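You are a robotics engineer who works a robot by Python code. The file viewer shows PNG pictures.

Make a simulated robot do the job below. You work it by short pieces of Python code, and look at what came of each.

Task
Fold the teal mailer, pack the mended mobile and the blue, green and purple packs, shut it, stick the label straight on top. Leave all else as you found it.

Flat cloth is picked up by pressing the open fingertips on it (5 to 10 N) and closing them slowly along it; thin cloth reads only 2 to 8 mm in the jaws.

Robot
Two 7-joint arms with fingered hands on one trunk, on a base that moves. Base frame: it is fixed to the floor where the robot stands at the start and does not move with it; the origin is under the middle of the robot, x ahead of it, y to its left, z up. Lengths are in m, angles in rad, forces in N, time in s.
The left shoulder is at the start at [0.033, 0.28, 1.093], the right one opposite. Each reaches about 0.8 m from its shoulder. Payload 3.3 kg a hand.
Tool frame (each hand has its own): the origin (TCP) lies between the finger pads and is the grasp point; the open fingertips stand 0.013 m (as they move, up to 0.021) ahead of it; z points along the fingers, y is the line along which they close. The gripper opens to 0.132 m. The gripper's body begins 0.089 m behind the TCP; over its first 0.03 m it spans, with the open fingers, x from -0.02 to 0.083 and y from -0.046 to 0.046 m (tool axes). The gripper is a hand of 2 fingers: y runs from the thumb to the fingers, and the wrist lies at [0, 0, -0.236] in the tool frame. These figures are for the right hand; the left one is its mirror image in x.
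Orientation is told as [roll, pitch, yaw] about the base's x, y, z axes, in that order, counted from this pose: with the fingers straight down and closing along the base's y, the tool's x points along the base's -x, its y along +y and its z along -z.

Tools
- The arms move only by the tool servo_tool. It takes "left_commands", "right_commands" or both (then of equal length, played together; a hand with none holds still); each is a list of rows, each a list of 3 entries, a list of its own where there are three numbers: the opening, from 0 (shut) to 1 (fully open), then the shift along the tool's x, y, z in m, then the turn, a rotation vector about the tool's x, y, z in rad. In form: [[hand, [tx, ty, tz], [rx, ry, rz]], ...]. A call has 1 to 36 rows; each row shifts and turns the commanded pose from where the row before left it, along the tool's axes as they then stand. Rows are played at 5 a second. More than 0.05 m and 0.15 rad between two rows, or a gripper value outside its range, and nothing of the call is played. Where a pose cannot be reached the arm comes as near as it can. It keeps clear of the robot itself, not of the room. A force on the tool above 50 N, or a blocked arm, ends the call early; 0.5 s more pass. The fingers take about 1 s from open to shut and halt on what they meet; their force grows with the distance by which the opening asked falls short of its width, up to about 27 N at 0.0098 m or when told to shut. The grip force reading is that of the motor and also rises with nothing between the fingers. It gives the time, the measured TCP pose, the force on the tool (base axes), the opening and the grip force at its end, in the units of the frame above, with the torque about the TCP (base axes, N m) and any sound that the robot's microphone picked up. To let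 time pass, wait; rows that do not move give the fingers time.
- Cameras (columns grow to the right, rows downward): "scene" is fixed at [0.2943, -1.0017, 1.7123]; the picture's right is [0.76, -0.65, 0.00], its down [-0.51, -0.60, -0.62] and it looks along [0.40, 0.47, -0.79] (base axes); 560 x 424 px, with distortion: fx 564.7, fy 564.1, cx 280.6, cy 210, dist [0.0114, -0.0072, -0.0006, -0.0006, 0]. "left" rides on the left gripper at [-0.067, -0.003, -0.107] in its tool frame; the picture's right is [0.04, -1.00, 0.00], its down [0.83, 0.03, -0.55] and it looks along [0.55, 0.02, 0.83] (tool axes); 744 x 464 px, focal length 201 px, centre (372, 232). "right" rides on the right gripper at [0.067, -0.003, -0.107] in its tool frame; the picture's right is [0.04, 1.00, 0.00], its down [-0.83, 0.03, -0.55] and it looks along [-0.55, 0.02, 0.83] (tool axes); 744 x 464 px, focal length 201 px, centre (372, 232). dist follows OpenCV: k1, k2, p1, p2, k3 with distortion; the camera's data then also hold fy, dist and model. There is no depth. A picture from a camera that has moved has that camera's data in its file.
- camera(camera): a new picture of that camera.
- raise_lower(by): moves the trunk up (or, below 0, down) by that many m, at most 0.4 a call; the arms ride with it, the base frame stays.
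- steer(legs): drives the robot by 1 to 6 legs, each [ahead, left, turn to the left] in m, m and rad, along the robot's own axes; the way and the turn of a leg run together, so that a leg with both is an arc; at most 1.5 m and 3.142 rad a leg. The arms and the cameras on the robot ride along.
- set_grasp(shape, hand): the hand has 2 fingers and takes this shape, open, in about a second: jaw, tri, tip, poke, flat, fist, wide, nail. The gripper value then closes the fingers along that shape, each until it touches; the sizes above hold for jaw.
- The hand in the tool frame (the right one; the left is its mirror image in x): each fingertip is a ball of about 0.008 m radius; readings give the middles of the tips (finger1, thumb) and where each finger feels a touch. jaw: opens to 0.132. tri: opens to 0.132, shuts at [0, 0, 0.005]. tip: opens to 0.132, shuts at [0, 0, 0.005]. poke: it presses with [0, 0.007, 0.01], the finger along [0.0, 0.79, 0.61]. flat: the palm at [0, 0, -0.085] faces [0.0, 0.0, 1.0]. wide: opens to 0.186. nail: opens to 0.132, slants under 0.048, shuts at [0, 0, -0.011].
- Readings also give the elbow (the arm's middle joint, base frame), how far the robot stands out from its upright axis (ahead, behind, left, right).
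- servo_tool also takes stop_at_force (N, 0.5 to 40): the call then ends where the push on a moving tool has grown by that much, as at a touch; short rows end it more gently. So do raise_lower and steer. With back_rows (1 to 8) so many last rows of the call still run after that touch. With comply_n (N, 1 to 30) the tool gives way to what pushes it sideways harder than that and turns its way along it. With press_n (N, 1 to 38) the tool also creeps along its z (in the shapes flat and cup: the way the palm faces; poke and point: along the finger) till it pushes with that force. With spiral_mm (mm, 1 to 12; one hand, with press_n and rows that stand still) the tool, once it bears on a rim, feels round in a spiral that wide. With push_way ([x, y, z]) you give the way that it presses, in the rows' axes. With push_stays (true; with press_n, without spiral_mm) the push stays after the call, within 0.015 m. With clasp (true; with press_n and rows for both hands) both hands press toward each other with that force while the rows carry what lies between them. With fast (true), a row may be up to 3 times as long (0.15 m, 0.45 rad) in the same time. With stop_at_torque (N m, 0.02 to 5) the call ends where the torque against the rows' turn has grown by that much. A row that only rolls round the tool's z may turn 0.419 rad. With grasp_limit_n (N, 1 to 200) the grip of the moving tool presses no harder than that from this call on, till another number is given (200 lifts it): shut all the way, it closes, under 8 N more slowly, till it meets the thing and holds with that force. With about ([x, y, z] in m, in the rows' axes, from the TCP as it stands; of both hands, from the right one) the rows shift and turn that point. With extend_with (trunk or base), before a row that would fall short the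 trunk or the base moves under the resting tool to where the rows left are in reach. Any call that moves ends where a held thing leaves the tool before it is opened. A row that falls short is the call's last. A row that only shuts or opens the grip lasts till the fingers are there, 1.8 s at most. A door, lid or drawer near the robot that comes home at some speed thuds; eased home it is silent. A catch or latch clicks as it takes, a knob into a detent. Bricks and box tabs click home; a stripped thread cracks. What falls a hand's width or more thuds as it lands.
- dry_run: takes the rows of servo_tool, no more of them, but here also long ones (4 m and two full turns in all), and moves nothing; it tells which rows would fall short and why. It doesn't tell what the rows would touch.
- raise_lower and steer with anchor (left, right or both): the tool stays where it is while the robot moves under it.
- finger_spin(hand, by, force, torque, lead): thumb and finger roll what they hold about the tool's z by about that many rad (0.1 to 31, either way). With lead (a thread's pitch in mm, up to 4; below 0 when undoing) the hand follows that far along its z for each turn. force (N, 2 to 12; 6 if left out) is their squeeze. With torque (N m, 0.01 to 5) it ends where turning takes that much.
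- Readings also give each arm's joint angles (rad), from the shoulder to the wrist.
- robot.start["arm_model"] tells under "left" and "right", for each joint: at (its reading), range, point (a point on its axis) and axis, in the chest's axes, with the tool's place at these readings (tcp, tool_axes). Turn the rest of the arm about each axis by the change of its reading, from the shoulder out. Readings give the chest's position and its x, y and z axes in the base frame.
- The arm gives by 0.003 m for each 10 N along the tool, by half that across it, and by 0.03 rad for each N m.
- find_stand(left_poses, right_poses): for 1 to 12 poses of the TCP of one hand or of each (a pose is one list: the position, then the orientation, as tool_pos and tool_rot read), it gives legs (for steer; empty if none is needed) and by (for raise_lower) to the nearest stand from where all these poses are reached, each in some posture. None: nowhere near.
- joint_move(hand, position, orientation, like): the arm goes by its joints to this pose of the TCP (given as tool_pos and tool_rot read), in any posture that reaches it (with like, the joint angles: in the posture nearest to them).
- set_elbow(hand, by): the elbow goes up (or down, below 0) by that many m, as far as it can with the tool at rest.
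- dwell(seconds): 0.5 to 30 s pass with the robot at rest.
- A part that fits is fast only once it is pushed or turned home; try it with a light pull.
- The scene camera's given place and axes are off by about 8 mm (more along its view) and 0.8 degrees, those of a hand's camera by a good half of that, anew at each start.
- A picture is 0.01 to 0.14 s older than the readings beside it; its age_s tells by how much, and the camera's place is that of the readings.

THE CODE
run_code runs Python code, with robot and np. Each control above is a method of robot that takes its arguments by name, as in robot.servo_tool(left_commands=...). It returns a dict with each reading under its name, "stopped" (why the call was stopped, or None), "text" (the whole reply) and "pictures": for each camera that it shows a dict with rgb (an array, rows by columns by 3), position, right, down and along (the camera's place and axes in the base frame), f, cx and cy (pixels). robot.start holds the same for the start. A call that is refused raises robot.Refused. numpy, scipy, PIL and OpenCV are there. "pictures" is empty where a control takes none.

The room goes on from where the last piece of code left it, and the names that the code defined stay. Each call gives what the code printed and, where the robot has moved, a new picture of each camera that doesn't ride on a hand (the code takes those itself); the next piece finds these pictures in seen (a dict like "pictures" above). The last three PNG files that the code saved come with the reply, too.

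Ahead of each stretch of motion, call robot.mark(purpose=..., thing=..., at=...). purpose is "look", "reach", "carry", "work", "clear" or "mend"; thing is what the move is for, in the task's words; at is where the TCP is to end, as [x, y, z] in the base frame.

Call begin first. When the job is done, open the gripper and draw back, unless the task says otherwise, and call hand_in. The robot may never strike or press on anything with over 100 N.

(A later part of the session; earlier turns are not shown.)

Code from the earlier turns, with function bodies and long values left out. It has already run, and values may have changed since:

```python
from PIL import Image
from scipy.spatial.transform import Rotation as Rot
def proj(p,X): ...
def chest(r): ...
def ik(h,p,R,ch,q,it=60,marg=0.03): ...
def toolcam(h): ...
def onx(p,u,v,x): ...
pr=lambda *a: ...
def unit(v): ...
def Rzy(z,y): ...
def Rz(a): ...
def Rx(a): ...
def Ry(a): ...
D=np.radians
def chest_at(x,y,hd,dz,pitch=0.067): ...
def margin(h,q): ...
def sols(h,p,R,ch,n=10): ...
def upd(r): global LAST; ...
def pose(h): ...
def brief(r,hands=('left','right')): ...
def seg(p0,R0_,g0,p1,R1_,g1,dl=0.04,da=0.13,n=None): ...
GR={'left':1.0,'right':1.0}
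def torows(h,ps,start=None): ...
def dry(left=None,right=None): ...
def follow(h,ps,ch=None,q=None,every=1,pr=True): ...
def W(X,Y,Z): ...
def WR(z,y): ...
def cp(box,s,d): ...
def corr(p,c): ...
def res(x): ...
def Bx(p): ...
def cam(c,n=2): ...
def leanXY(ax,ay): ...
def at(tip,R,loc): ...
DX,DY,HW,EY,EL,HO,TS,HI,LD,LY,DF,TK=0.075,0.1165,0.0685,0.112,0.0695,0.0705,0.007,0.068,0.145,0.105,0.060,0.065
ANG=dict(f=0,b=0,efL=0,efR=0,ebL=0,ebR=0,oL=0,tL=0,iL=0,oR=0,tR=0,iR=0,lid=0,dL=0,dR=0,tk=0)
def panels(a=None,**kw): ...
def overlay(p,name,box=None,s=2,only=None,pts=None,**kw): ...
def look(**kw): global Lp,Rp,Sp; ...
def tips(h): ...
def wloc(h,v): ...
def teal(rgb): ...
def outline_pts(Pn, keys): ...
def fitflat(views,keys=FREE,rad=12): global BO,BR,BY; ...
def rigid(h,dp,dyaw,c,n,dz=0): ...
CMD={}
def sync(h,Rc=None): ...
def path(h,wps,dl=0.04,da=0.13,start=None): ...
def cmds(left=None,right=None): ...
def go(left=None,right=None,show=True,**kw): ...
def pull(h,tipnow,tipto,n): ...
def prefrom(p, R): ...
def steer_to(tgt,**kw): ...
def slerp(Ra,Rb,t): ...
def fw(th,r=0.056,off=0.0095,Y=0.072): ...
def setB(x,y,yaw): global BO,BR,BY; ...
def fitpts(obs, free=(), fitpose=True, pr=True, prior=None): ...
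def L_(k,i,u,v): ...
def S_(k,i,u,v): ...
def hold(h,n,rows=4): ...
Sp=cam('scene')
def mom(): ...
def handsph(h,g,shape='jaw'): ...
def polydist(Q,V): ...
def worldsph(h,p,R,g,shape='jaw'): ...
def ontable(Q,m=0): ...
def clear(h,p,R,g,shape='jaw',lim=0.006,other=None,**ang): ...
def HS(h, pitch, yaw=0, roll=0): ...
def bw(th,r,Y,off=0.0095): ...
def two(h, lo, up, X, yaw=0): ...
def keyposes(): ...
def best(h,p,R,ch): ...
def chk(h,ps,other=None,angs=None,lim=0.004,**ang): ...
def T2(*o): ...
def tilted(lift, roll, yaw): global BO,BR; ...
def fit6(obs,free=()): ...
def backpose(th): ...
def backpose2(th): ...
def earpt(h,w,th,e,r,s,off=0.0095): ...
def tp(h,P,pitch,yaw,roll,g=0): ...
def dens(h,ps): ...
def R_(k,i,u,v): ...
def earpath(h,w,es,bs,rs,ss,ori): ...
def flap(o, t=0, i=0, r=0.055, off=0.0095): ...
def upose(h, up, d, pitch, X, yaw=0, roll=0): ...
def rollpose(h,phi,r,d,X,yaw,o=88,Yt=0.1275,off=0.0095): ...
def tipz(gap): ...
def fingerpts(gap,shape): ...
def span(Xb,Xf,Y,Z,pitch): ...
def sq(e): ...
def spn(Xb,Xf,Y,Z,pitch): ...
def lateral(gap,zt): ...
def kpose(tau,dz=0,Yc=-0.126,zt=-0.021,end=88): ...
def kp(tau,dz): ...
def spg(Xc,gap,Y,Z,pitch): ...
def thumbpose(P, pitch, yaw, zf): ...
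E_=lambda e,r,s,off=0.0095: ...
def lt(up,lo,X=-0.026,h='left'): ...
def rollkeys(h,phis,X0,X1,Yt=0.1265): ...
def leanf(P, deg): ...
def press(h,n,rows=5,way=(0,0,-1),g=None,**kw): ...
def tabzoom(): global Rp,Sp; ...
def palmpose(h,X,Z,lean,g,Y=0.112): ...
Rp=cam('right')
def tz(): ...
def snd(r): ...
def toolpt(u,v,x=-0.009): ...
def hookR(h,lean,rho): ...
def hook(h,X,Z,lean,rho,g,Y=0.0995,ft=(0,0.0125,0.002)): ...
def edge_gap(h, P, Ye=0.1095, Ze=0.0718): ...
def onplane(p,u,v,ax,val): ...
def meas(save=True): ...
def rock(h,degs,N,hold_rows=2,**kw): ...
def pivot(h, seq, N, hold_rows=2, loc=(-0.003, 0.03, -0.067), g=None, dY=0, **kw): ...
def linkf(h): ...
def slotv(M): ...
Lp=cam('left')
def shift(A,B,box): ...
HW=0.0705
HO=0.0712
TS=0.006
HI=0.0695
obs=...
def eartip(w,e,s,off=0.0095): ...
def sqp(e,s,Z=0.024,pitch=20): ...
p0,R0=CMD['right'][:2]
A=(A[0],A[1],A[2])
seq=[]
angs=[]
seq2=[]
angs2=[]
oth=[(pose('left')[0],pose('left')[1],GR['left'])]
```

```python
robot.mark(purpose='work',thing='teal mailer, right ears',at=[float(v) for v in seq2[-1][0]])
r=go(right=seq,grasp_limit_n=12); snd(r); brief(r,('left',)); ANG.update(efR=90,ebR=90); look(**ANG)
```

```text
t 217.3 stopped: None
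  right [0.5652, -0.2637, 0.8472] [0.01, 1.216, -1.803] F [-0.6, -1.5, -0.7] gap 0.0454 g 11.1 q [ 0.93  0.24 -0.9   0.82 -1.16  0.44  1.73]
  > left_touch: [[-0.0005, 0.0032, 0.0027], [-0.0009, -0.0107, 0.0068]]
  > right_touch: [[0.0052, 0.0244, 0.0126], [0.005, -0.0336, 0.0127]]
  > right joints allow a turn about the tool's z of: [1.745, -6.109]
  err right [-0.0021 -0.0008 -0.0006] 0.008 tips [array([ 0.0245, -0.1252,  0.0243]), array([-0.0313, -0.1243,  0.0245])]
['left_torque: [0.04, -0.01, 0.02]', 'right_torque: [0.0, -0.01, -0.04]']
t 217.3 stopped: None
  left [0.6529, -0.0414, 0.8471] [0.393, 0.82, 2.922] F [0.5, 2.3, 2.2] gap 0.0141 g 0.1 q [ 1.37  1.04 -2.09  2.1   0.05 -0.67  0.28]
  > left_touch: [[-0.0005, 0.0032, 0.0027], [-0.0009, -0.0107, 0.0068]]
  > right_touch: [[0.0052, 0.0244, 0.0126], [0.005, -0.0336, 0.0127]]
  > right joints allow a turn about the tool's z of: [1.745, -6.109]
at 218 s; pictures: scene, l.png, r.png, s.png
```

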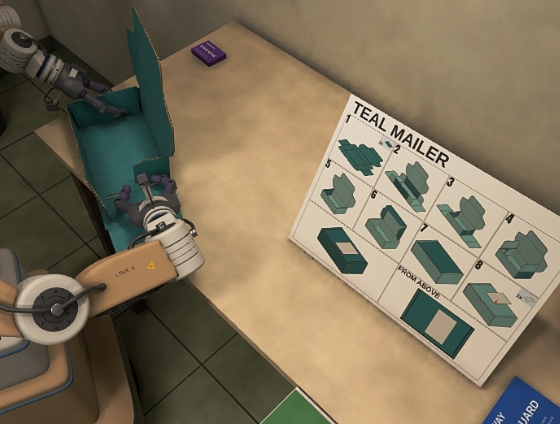

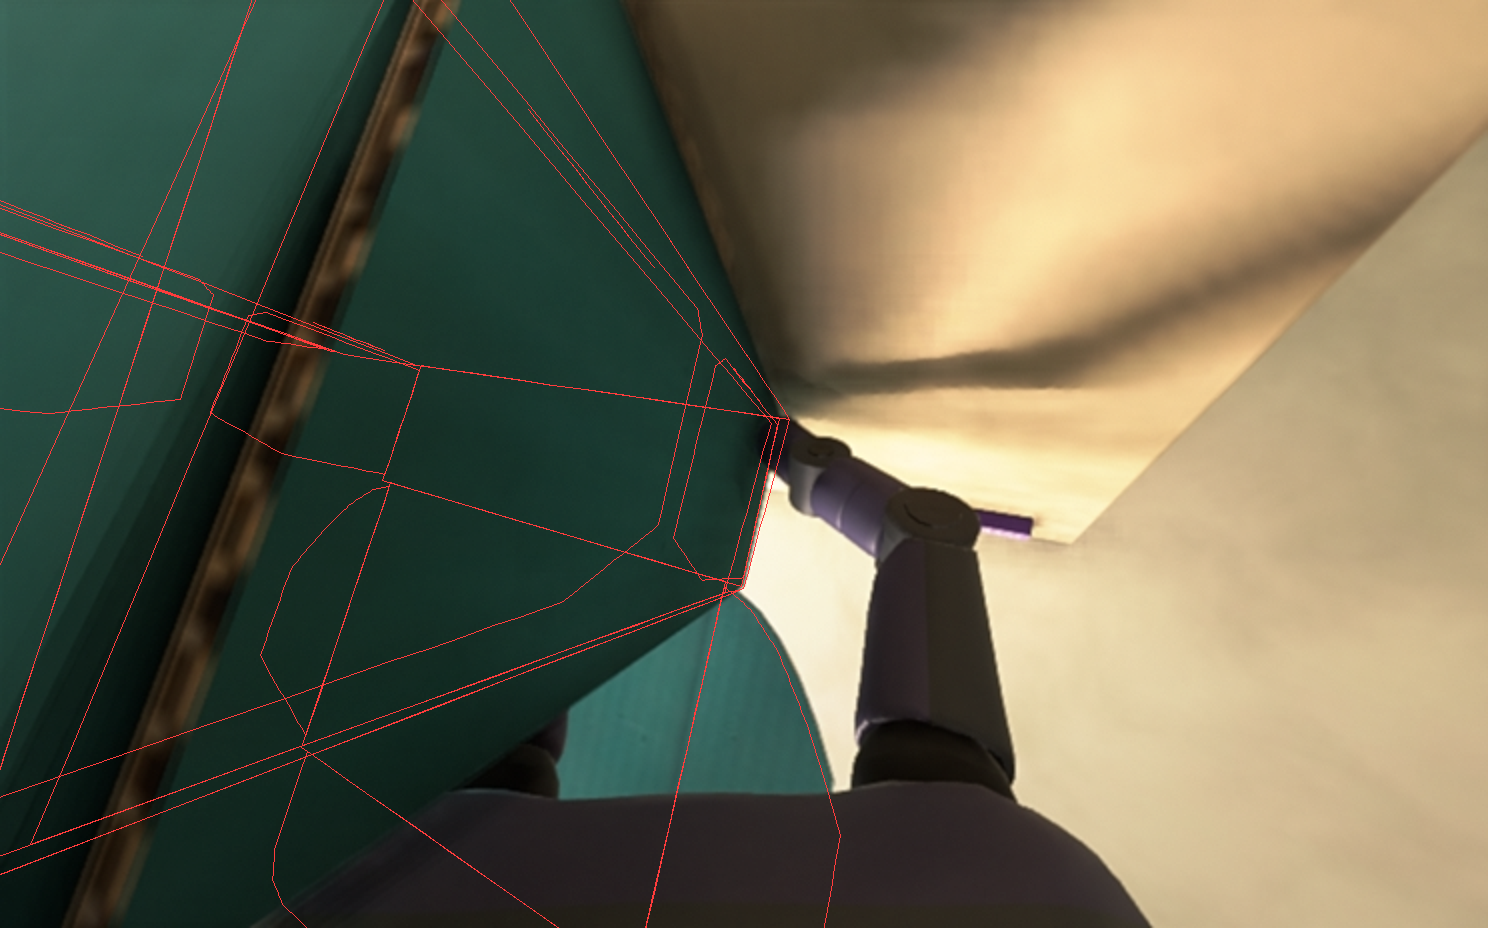

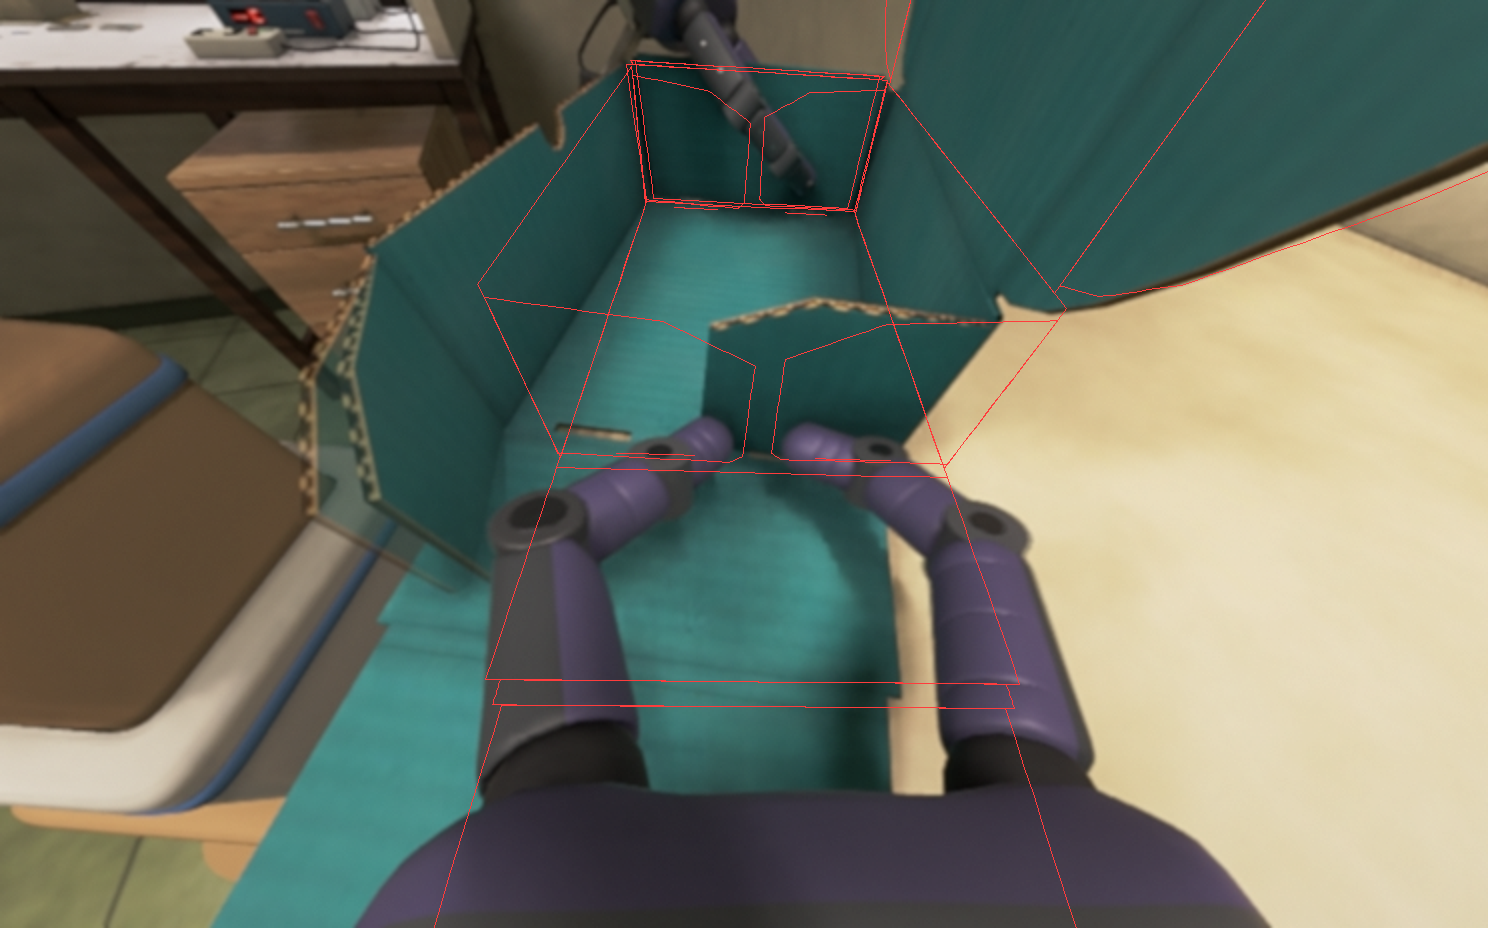

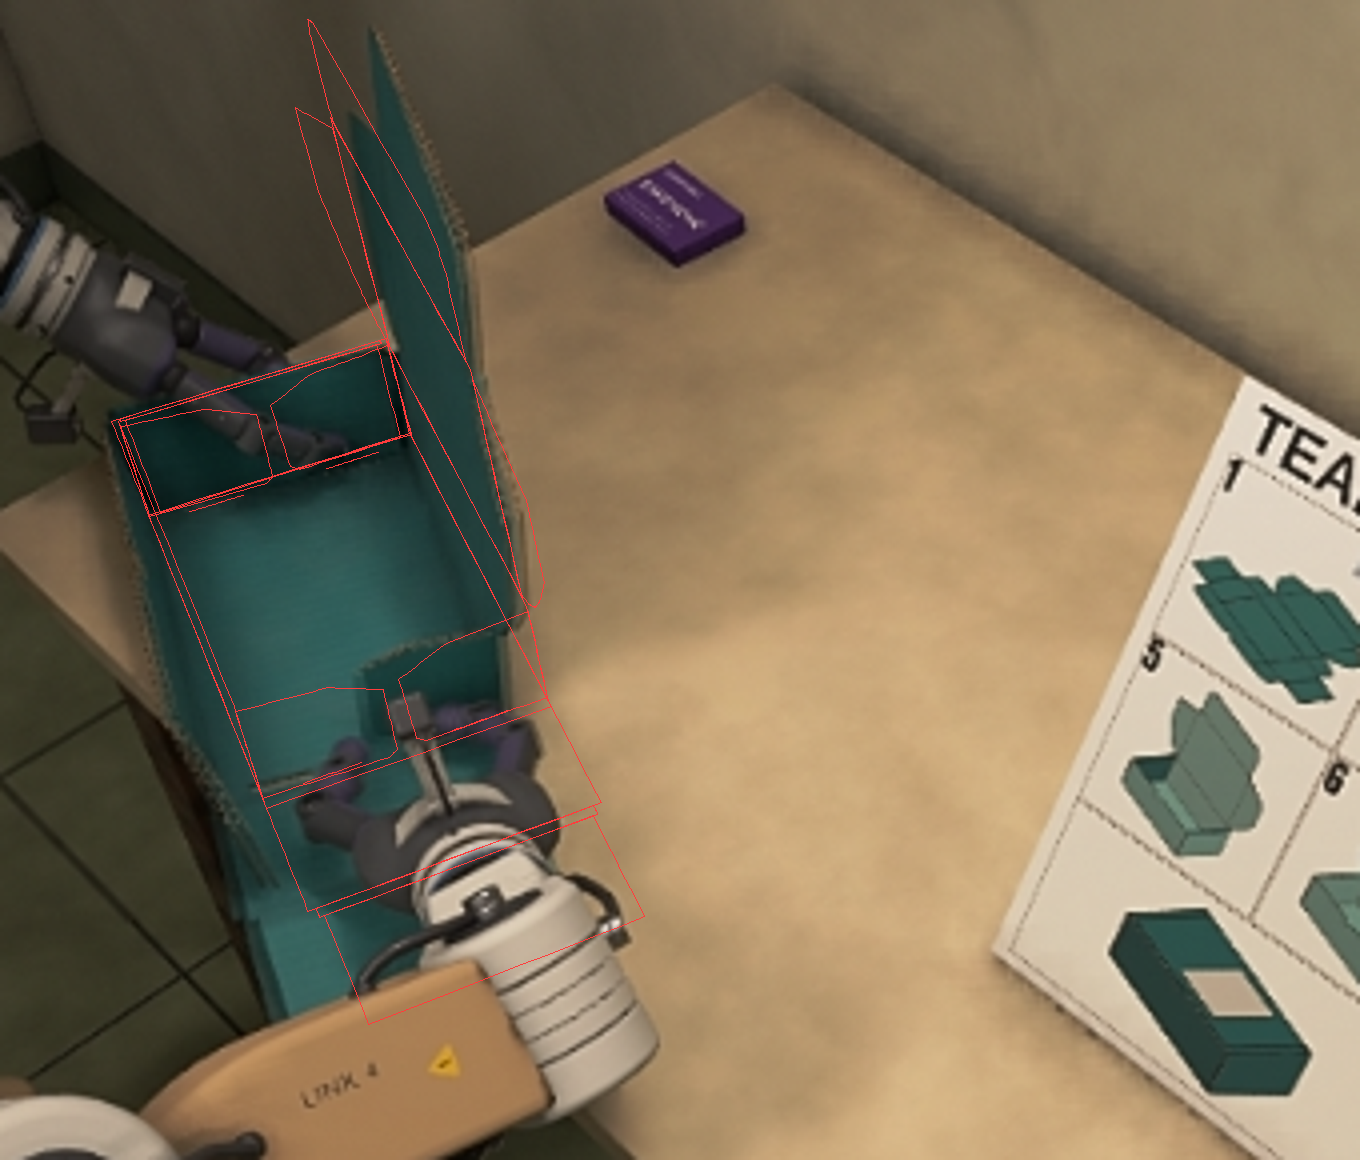

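```python
def bright(p,name,s=2,box=None,gain=1.5):
    im=Image.fromarray((255*(p['rgb']/255*gain).clip(0,1)**0.7).astype(np.uint8))
    if box: im=im.crop(box)
    im.resize((im.width*s,im.height*s),Image.BICUBIC).save(name)
def raw():
    global Lp,Rp,Sp
    Lp=cam('left'); Rp=cam('right'); Sp=cam('scene')
    bright(Lp,'l.png'); bright(Rp,'r.png'); bright(Sp,'s.png',4,(40,0,380,290))
raw()
```

```text
at 218 s; pictures: l.png, r.png, s.png
```

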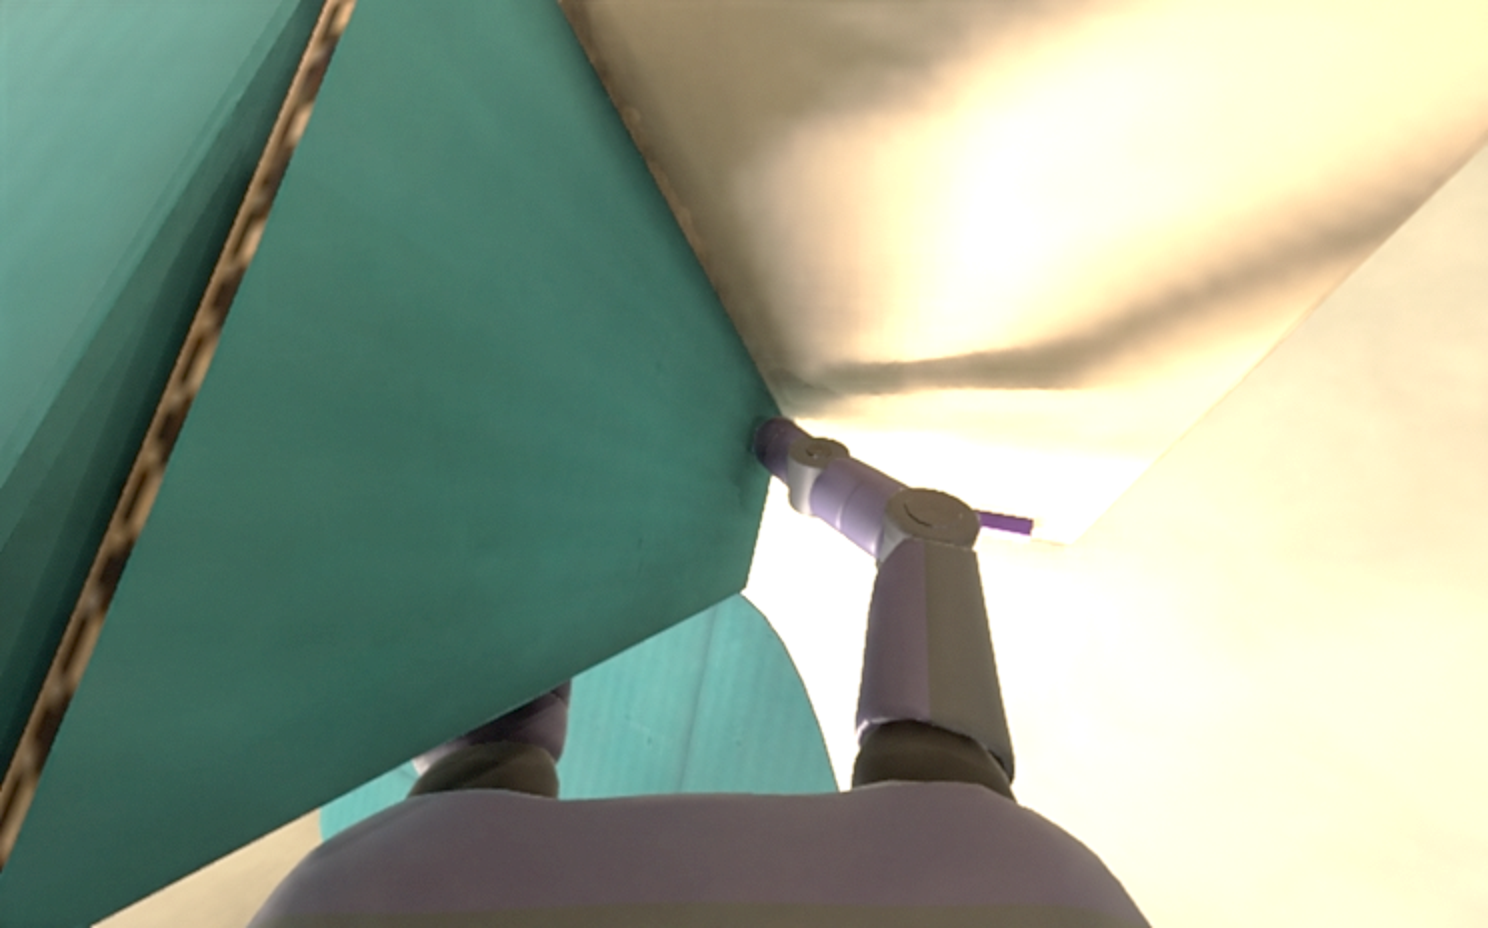

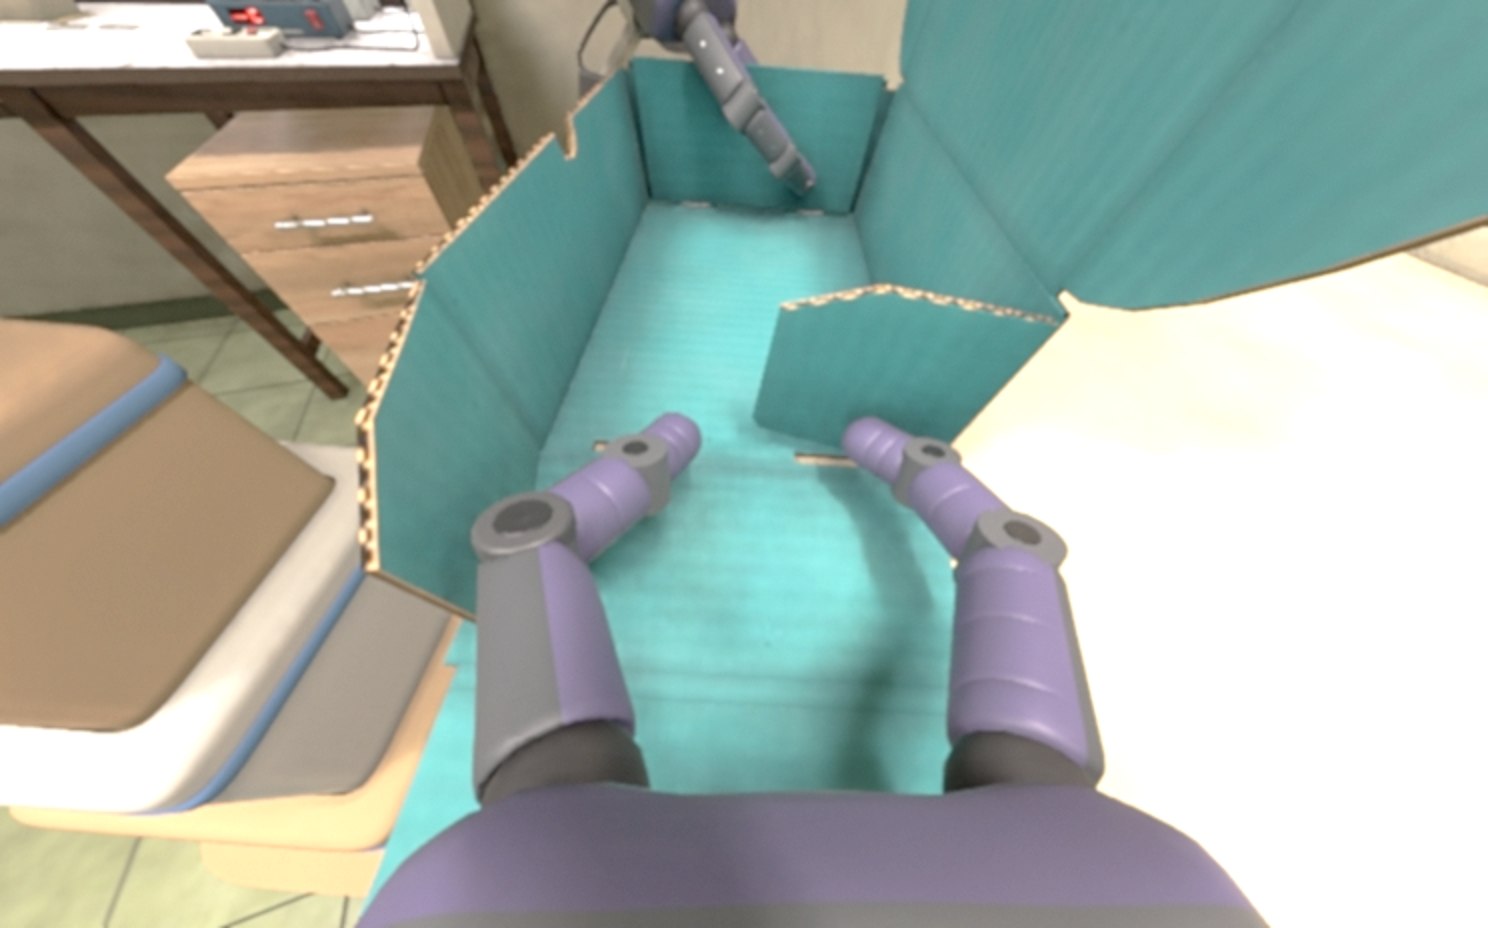

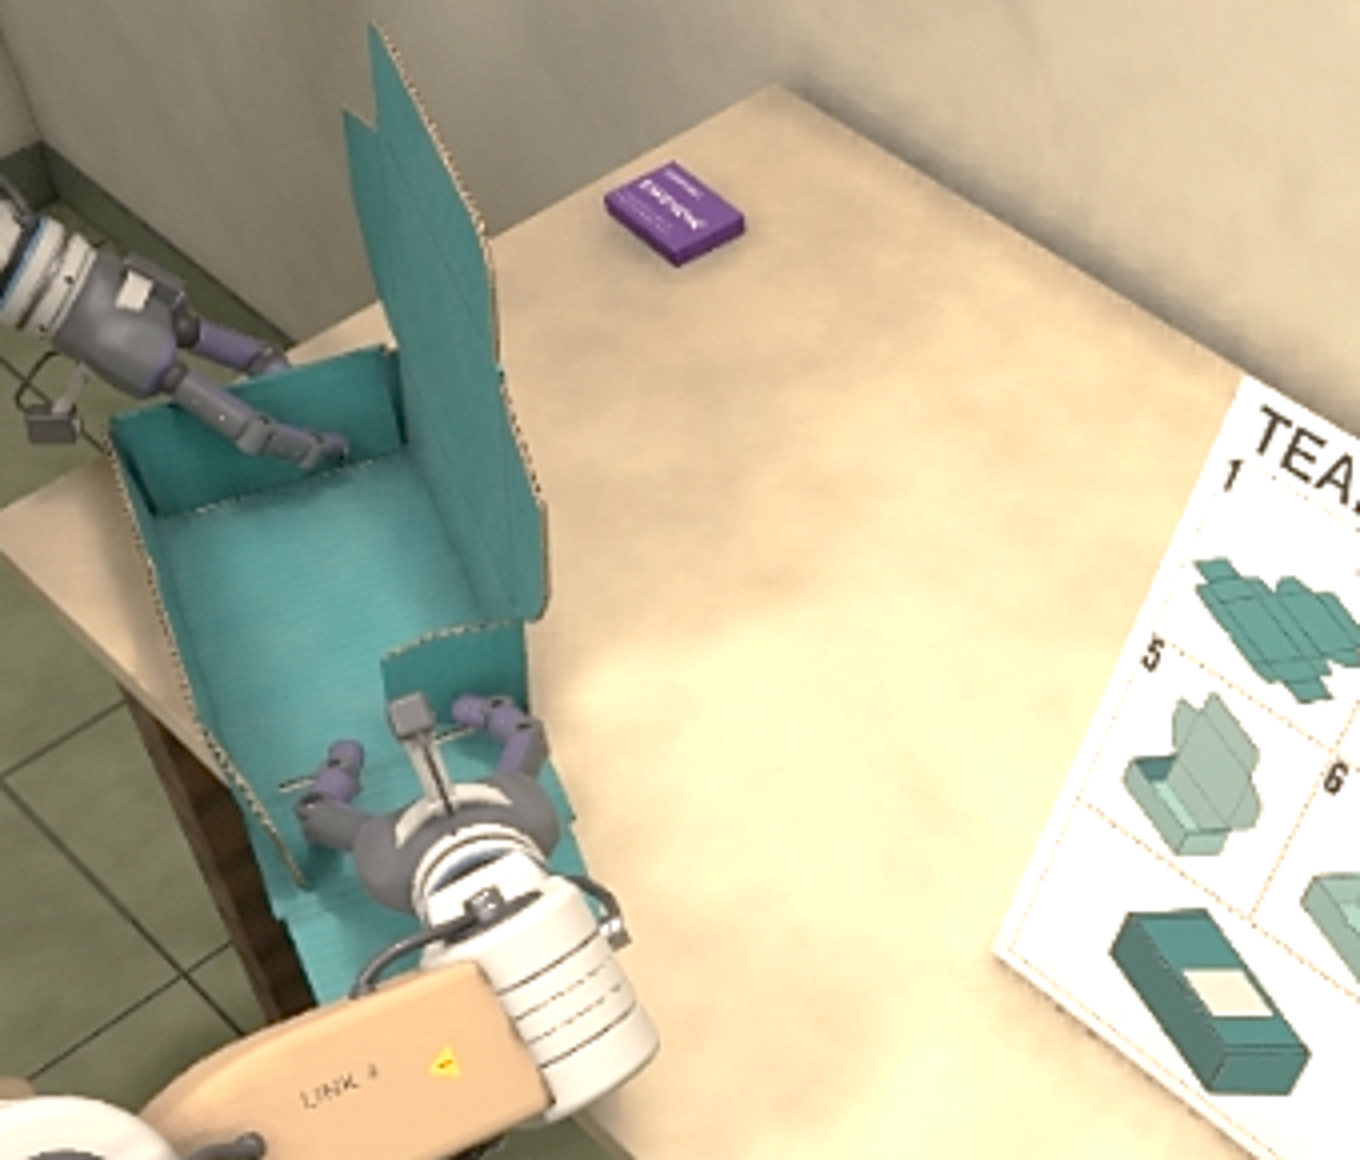

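```python
obs=[R_('sL-1','c',696,206),R_('sL1','c',811,214),R_('sR1',0,796,458),R_('sR-1',1,596,445),R_('f',3,421,274),R_('b',3,1067,314),R_('f',2,620,68),R_('b',2,889,89),
 R_('efR',3,370,569),R_('efR',4,366,418),R_('ebR',3,783,307),R_('ebR',4,882,288),R_('base',(1,2),866,260),R_('base',(0,3),590,335),R_('oR',3,446,665),
 L_('oL',1,783,416),L_('oL',2,747,592),L_('oL',(0,1),560,3),L_('oL',(2,3),95,925),S_('tk',5,374,25)][:-1]
fitpts(obs,free=('f','b','efR','ebR','oL'))
def tz2(name='r2.png'):
    p=cam('right'); M=np.mean([cam('right')['rgb'].astype(float) for _ in range(4)],0)
    c=proj(p,W(0,0.111,0.036))[0]; x0=int(np.clip(c[0]-80,0,744-160)); y0=int(np.clip(c[1]-55,0,464-110))
    m=M[y0:y0+110,x0:x0+160]; Image.fromarray((255*(m/np.percentile(m[75:,40:120],99.9)).clip(0,1)**0.8).astype(np.uint8)).resize((1440,990),Image.BICUBIC).save(name); return M
M14=tz2('l2.png')
robot.mark(purpose='work',thing='teal mailer, left tabs',at=[0.653,-0.042,0.843])
r=press('left',24,rows=7); snd(r); linkf('left'); M15=tz2()
```

```text
pose [ 0.5934 -0.1388 -0.2784] {'f': 86.8, 'b': 84.4, 'efR': 11.3, 'ebR': 102.8, 'oL': 90.8} res [ 0.2  0.5 -2.6  0.2 -1.1 -0.1  0.2  0.5 -1.1 -1.  -1.8  0.4  0.2 -1.9  5.5 -2.1 -0.6 -0.1  2.1  1.7 -0.3 -0.7  0.7  1.2 -0.5  0.3  1.1 -1.2  2.3  2.8  0.2
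 -0.5 -1.7 -0. ]
t 219.2 stopped: stopped in row 1 (right hand): the held thing left the tool; the commanded pose is now the measured one
  left [0.6528, -0.0417, 0.8466] [0.393, 0.82, 2.922] F [0.1, 0.5, 0.3] gap 0.0144 g 0.1 q [ 1.36  1.04 -2.08  2.1   0.05 -0.67  0.28]
  > left_touch: [[-0.0004, 0.0036, 0.0021], [-0.0002, -0.0094, 0.0069]]
  > right_touch: [[0.0056, 0.0276, 0.0145], -]
  > left joints allow a turn about the tool's z of: [3.316, -2.793]
  > stopped in row 1 (right hand): the held thing left the tool; the commanded pose is now the measured one
[array([0.0307, 0.0978, 0.0253]), array([0.0371, 0.123 , 0.0177])] [[0.0003, 0.0113, 0.0037], [0.0001, -0.0158, 0.0044]]
['left_torque: [0.01, 0.01, 0.01]', 'right_torque: [-0.02, 0.03, -0.02]']
link at [0.0308 0.1056 0.0238] FY 26.3 FZ -32.5 F [-0.   0.5  0.3]
at 219 s; pictures: scene, l2.png, r2.png
```

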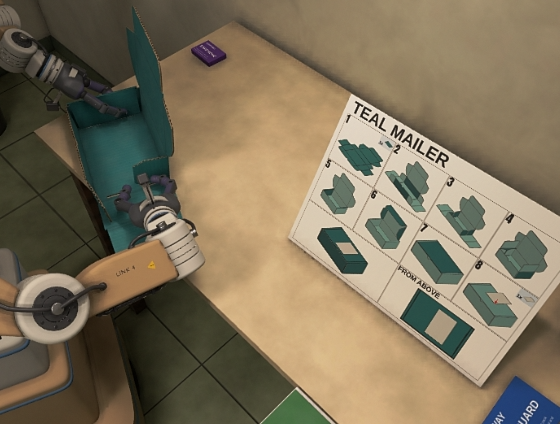

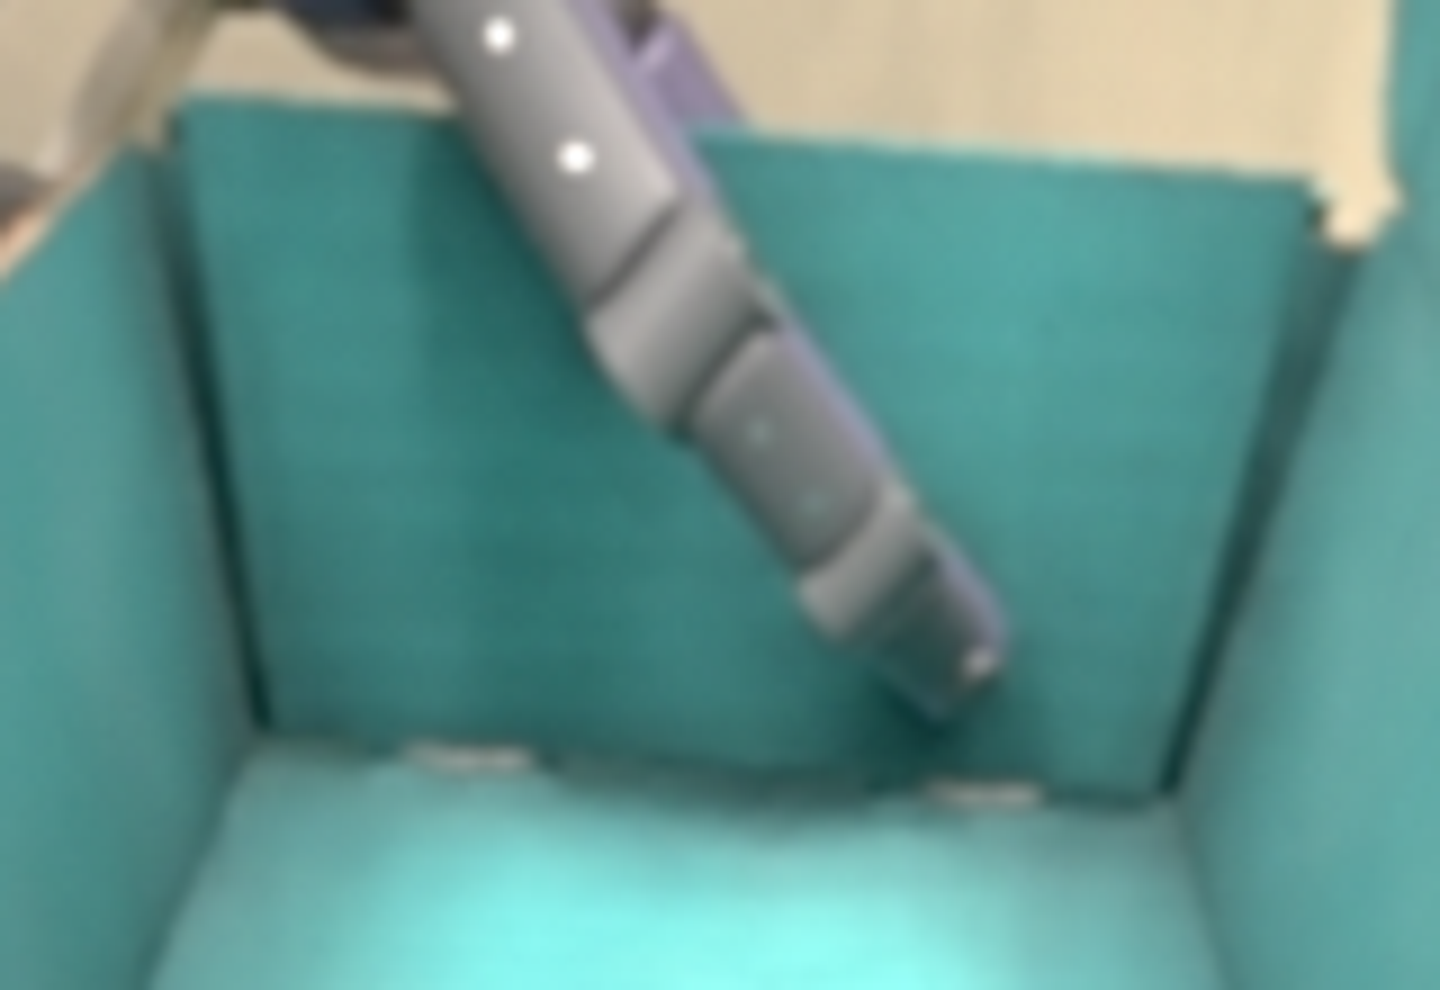

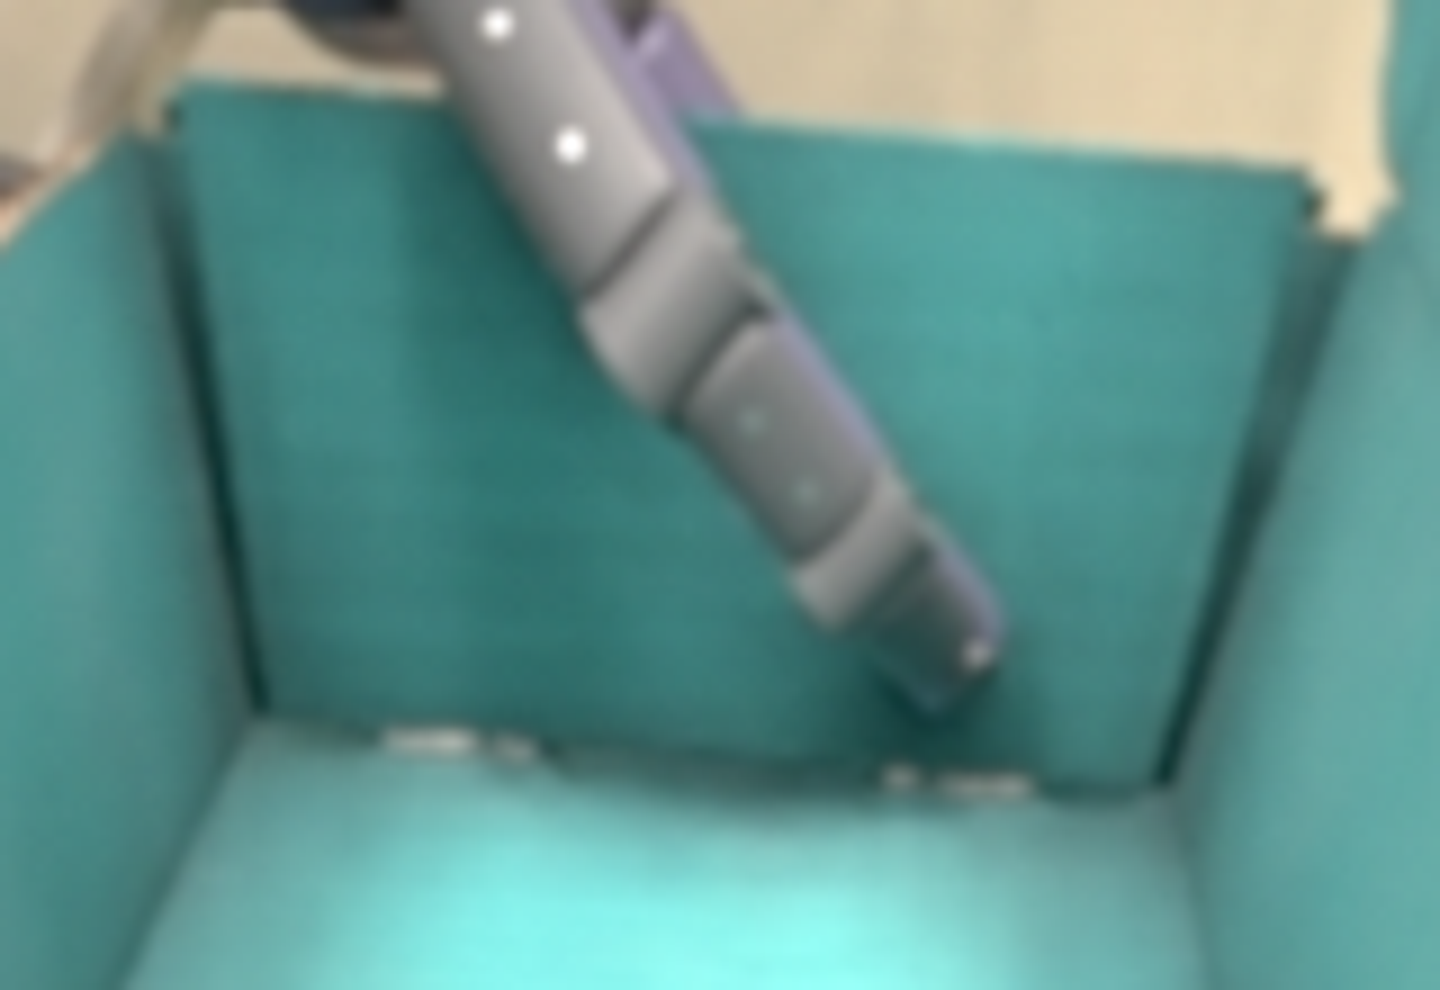

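```python
sync('right')
r=pivot('left',[(0,0),(0,0),(0,0),(0,1),(0,2),(0,3)],20,hold_rows=3); M15=tz2(); print(tips('left'))
```

```text
tcp [0.0304 0.1097 0.0245] -> [0.0304 0.1123 0.0249] cam [-0.09   0.142  0.049]
t 221.3 stopped: None
  left [0.6526, -0.0421, 0.8373] [0.319, 0.791, 2.872] F [-2.4, -1.4, 20.5] gap 0.0157 g 0.1 q [ 1.37  1.01 -2.07  2.08 -0.04 -0.71  0.33]
  > left_mean force: [-1.01, -1.95, 19.05]
  > left_touch: [[-0.0024, 0.0249, -0.0826], [-0.001, -0.0107, 0.0078]]
  > right_mean force: [-0.36, -0.51, -0.05]
  > right_touch: [[0.0053, 0.0281, 0.014], -]
  > left joints allow a turn about the tool's z of: [3.316, -2.793]
  err left [-0.0012 -0.0017 -0.0097] 0.023 tips [array([0.0299, 0.0981, 0.0155]), array([0.0368, 0.1229, 0.0088])]
['left_torque: [0.53, 1.09, 0.17]', 'right_torque: [0.0, -0.04, -0.03]']
link at [-0.0327  0.111   0.0741] FY -2.7 FZ 20.7 F [-1.9 -2.  20.5]
[array([0.0299, 0.0981, 0.0155]), array([0.0368, 0.1229, 0.0088])]
at 221 s; pictures: scene, r2.png
```

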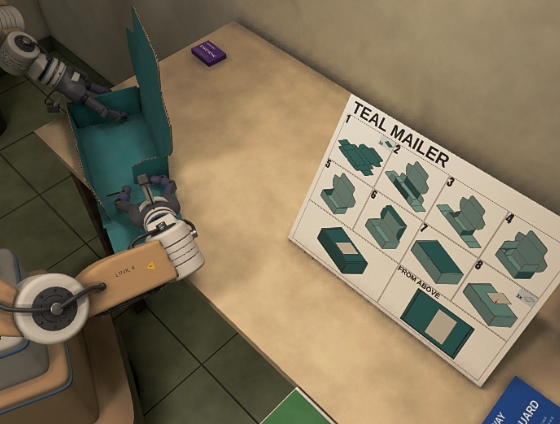

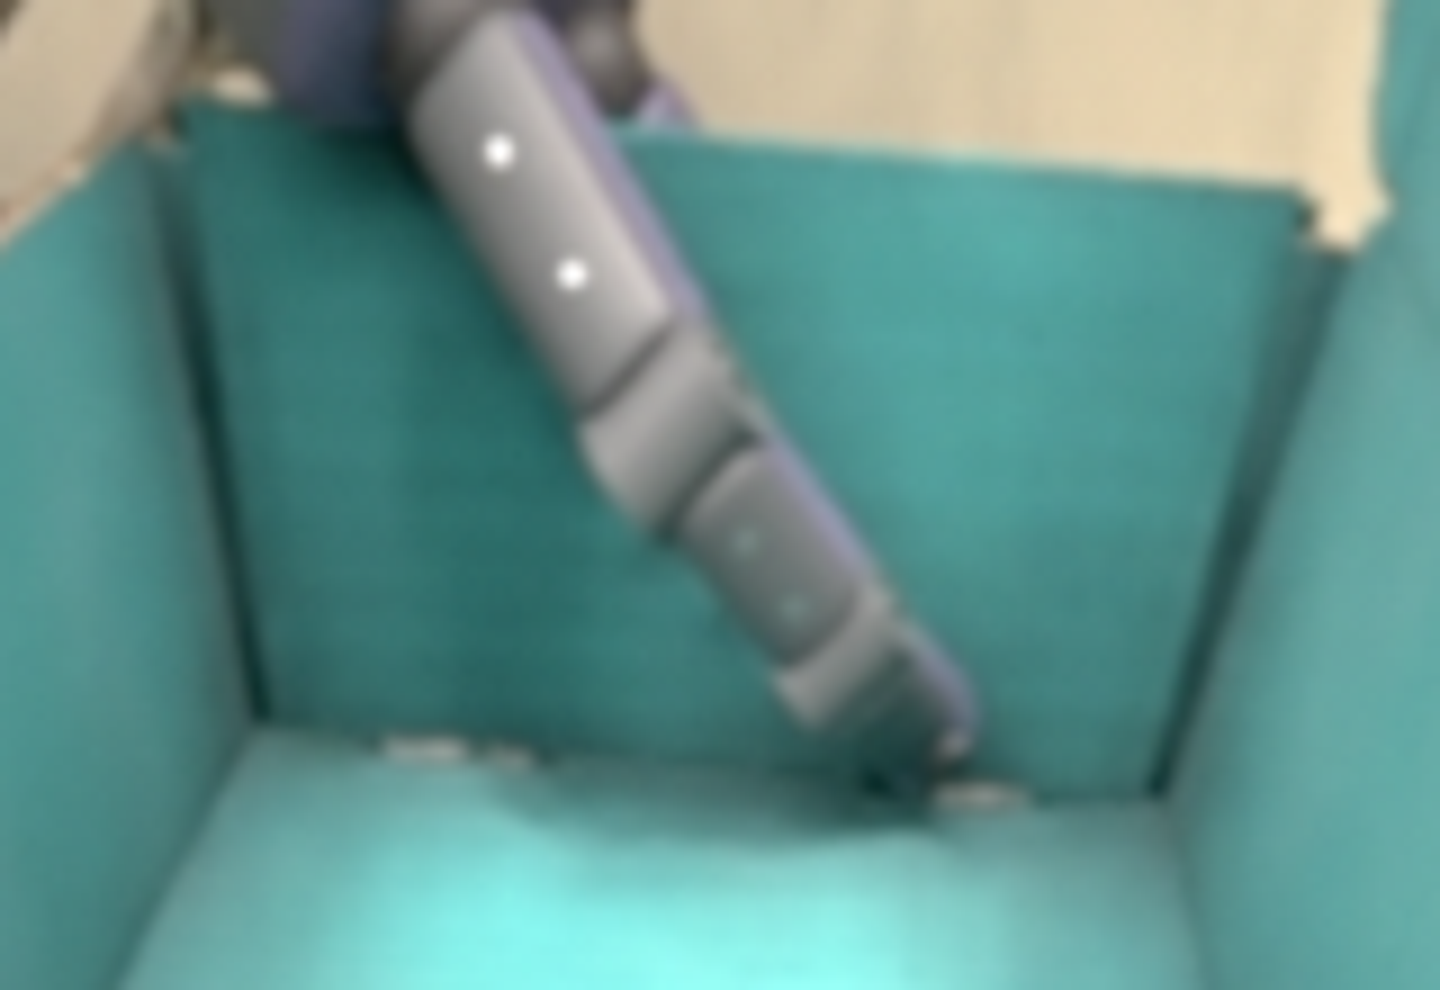

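```python
r=pivot('left',[(0.5,1),(1,2),(1.5,3),(2,4),(2,5)],22,hold_rows=2,loc=(-0.0024,0.025,-0.0826)); M16=tz2(); print(tips('left'))
```

```text
tcp [0.0303 0.1092 0.0152] -> [0.0324 0.1144 0.0175] cam [-0.088  0.145  0.04 ]
t 223.2 stopped: None
  left [0.6552, -0.0371, 0.8376] [0.206, 0.813, 2.795] F [-1.0, -3.0, 22.4] gap 0.0143 g 0.0 q [ 1.38  0.99 -2.06  2.1  -0.07 -0.79  0.31]
  > left_mean force: [-0.39, -2.94, 21.71]
  > left_touch: [[-0.0035, 0.0242, -0.0838], [0.0006, -0.0091, 0.0073]]
  > right_mean force: [0.07, -0.49, 0.1]
  > right_touch: [[0.0047, 0.0279, 0.0154], -]
  > left joints allow a turn about the tool's z of: [3.316, -2.967]
  err left [-0.0014 -0.0011  0.0048] 0.014 tips [array([0.0324, 0.1044, 0.014 ]), array([0.0378, 0.1306, 0.01  ])]
['left_torque: [0.57, 1.69, 0.11]', 'right_torque: [0.01, 0.01, -0.03]']
link at [-0.0344  0.1127  0.0727] FY -1.7 FZ 27.2 F [-0.1 -3.2 22.4]
[array([0.0324, 0.1044, 0.014 ]), array([0.0378, 0.1306, 0.01  ])]
at 223 s; pictures: scene, r2.png
```

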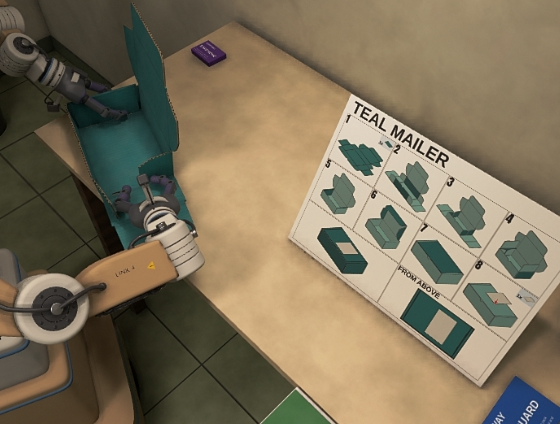

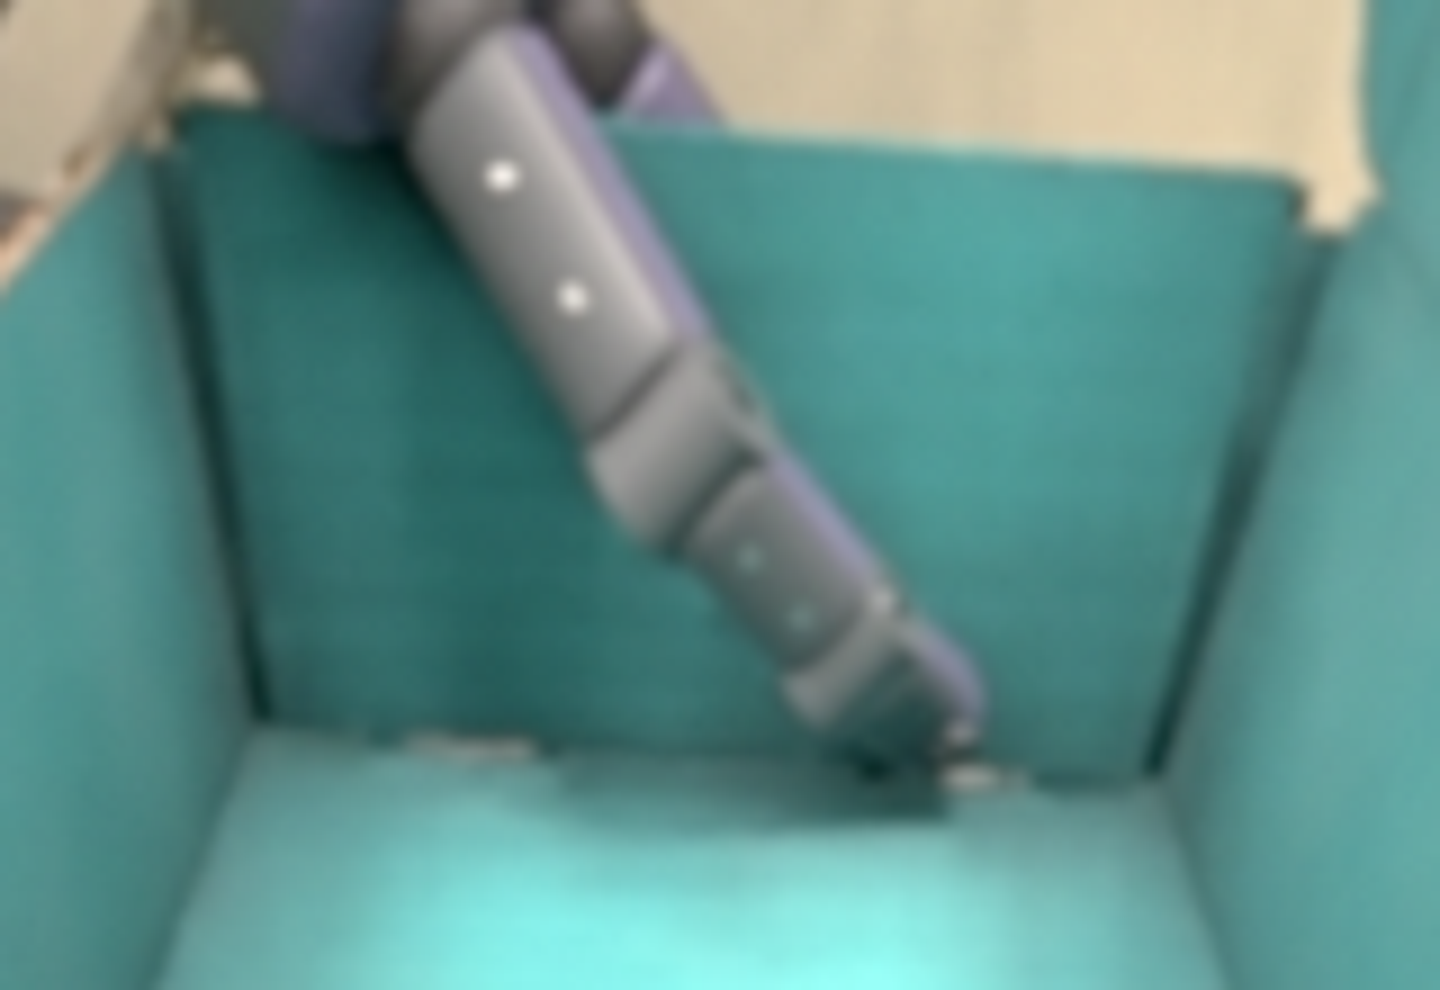

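```python
r=press('left',22,rows=6,g=0.0); snd(r); linkf('left'); M17=tz2(); print(tips('left'))
```

```text
t 224.9 stopped: None
  left [0.6577, -0.0366, 0.836] [0.195, 0.817, 2.791] F [0.7, -1.4, 22.2] gap 0.0112 g 26.8 q [ 1.37  0.99 -2.06  2.1  -0.06 -0.81  0.3 ]
  > left_mean force: [0.47, -1.41, 21.55]
  > left_touch: [[0.0003, 0.0035, 0.0018], [-0.0002, -0.0076, 0.0045]]
  > right_mean force: [-0.15, -0.7, -0.07]
  > right_touch: [[0.0047, 0.027, 0.0141], -]
  > left joints allow a turn about the tool's z of: [3.316, -2.967]
  > heard: click, click
[array([0.0339, 0.1083, 0.0128]), array([0.0383, 0.127 , 0.0101])] [[-0.0003, 0.0072, 0.0027], [-0.0002, -0.0122, 0.003]]
['left_torque: [0.61, 1.68, 0.2]', 'right_torque: [0.02, 0.01, -0.01]', 'heard: click, click']
link at [0.0345 0.1121 0.0134] FY 276.7 FZ -2467.4 F [ 1.1 -1.2 22.2]
[array([0.0339, 0.1083, 0.0128]), array([0.0383, 0.127 , 0.0101])]
at 225 s; pictures: scene, r2.png
```

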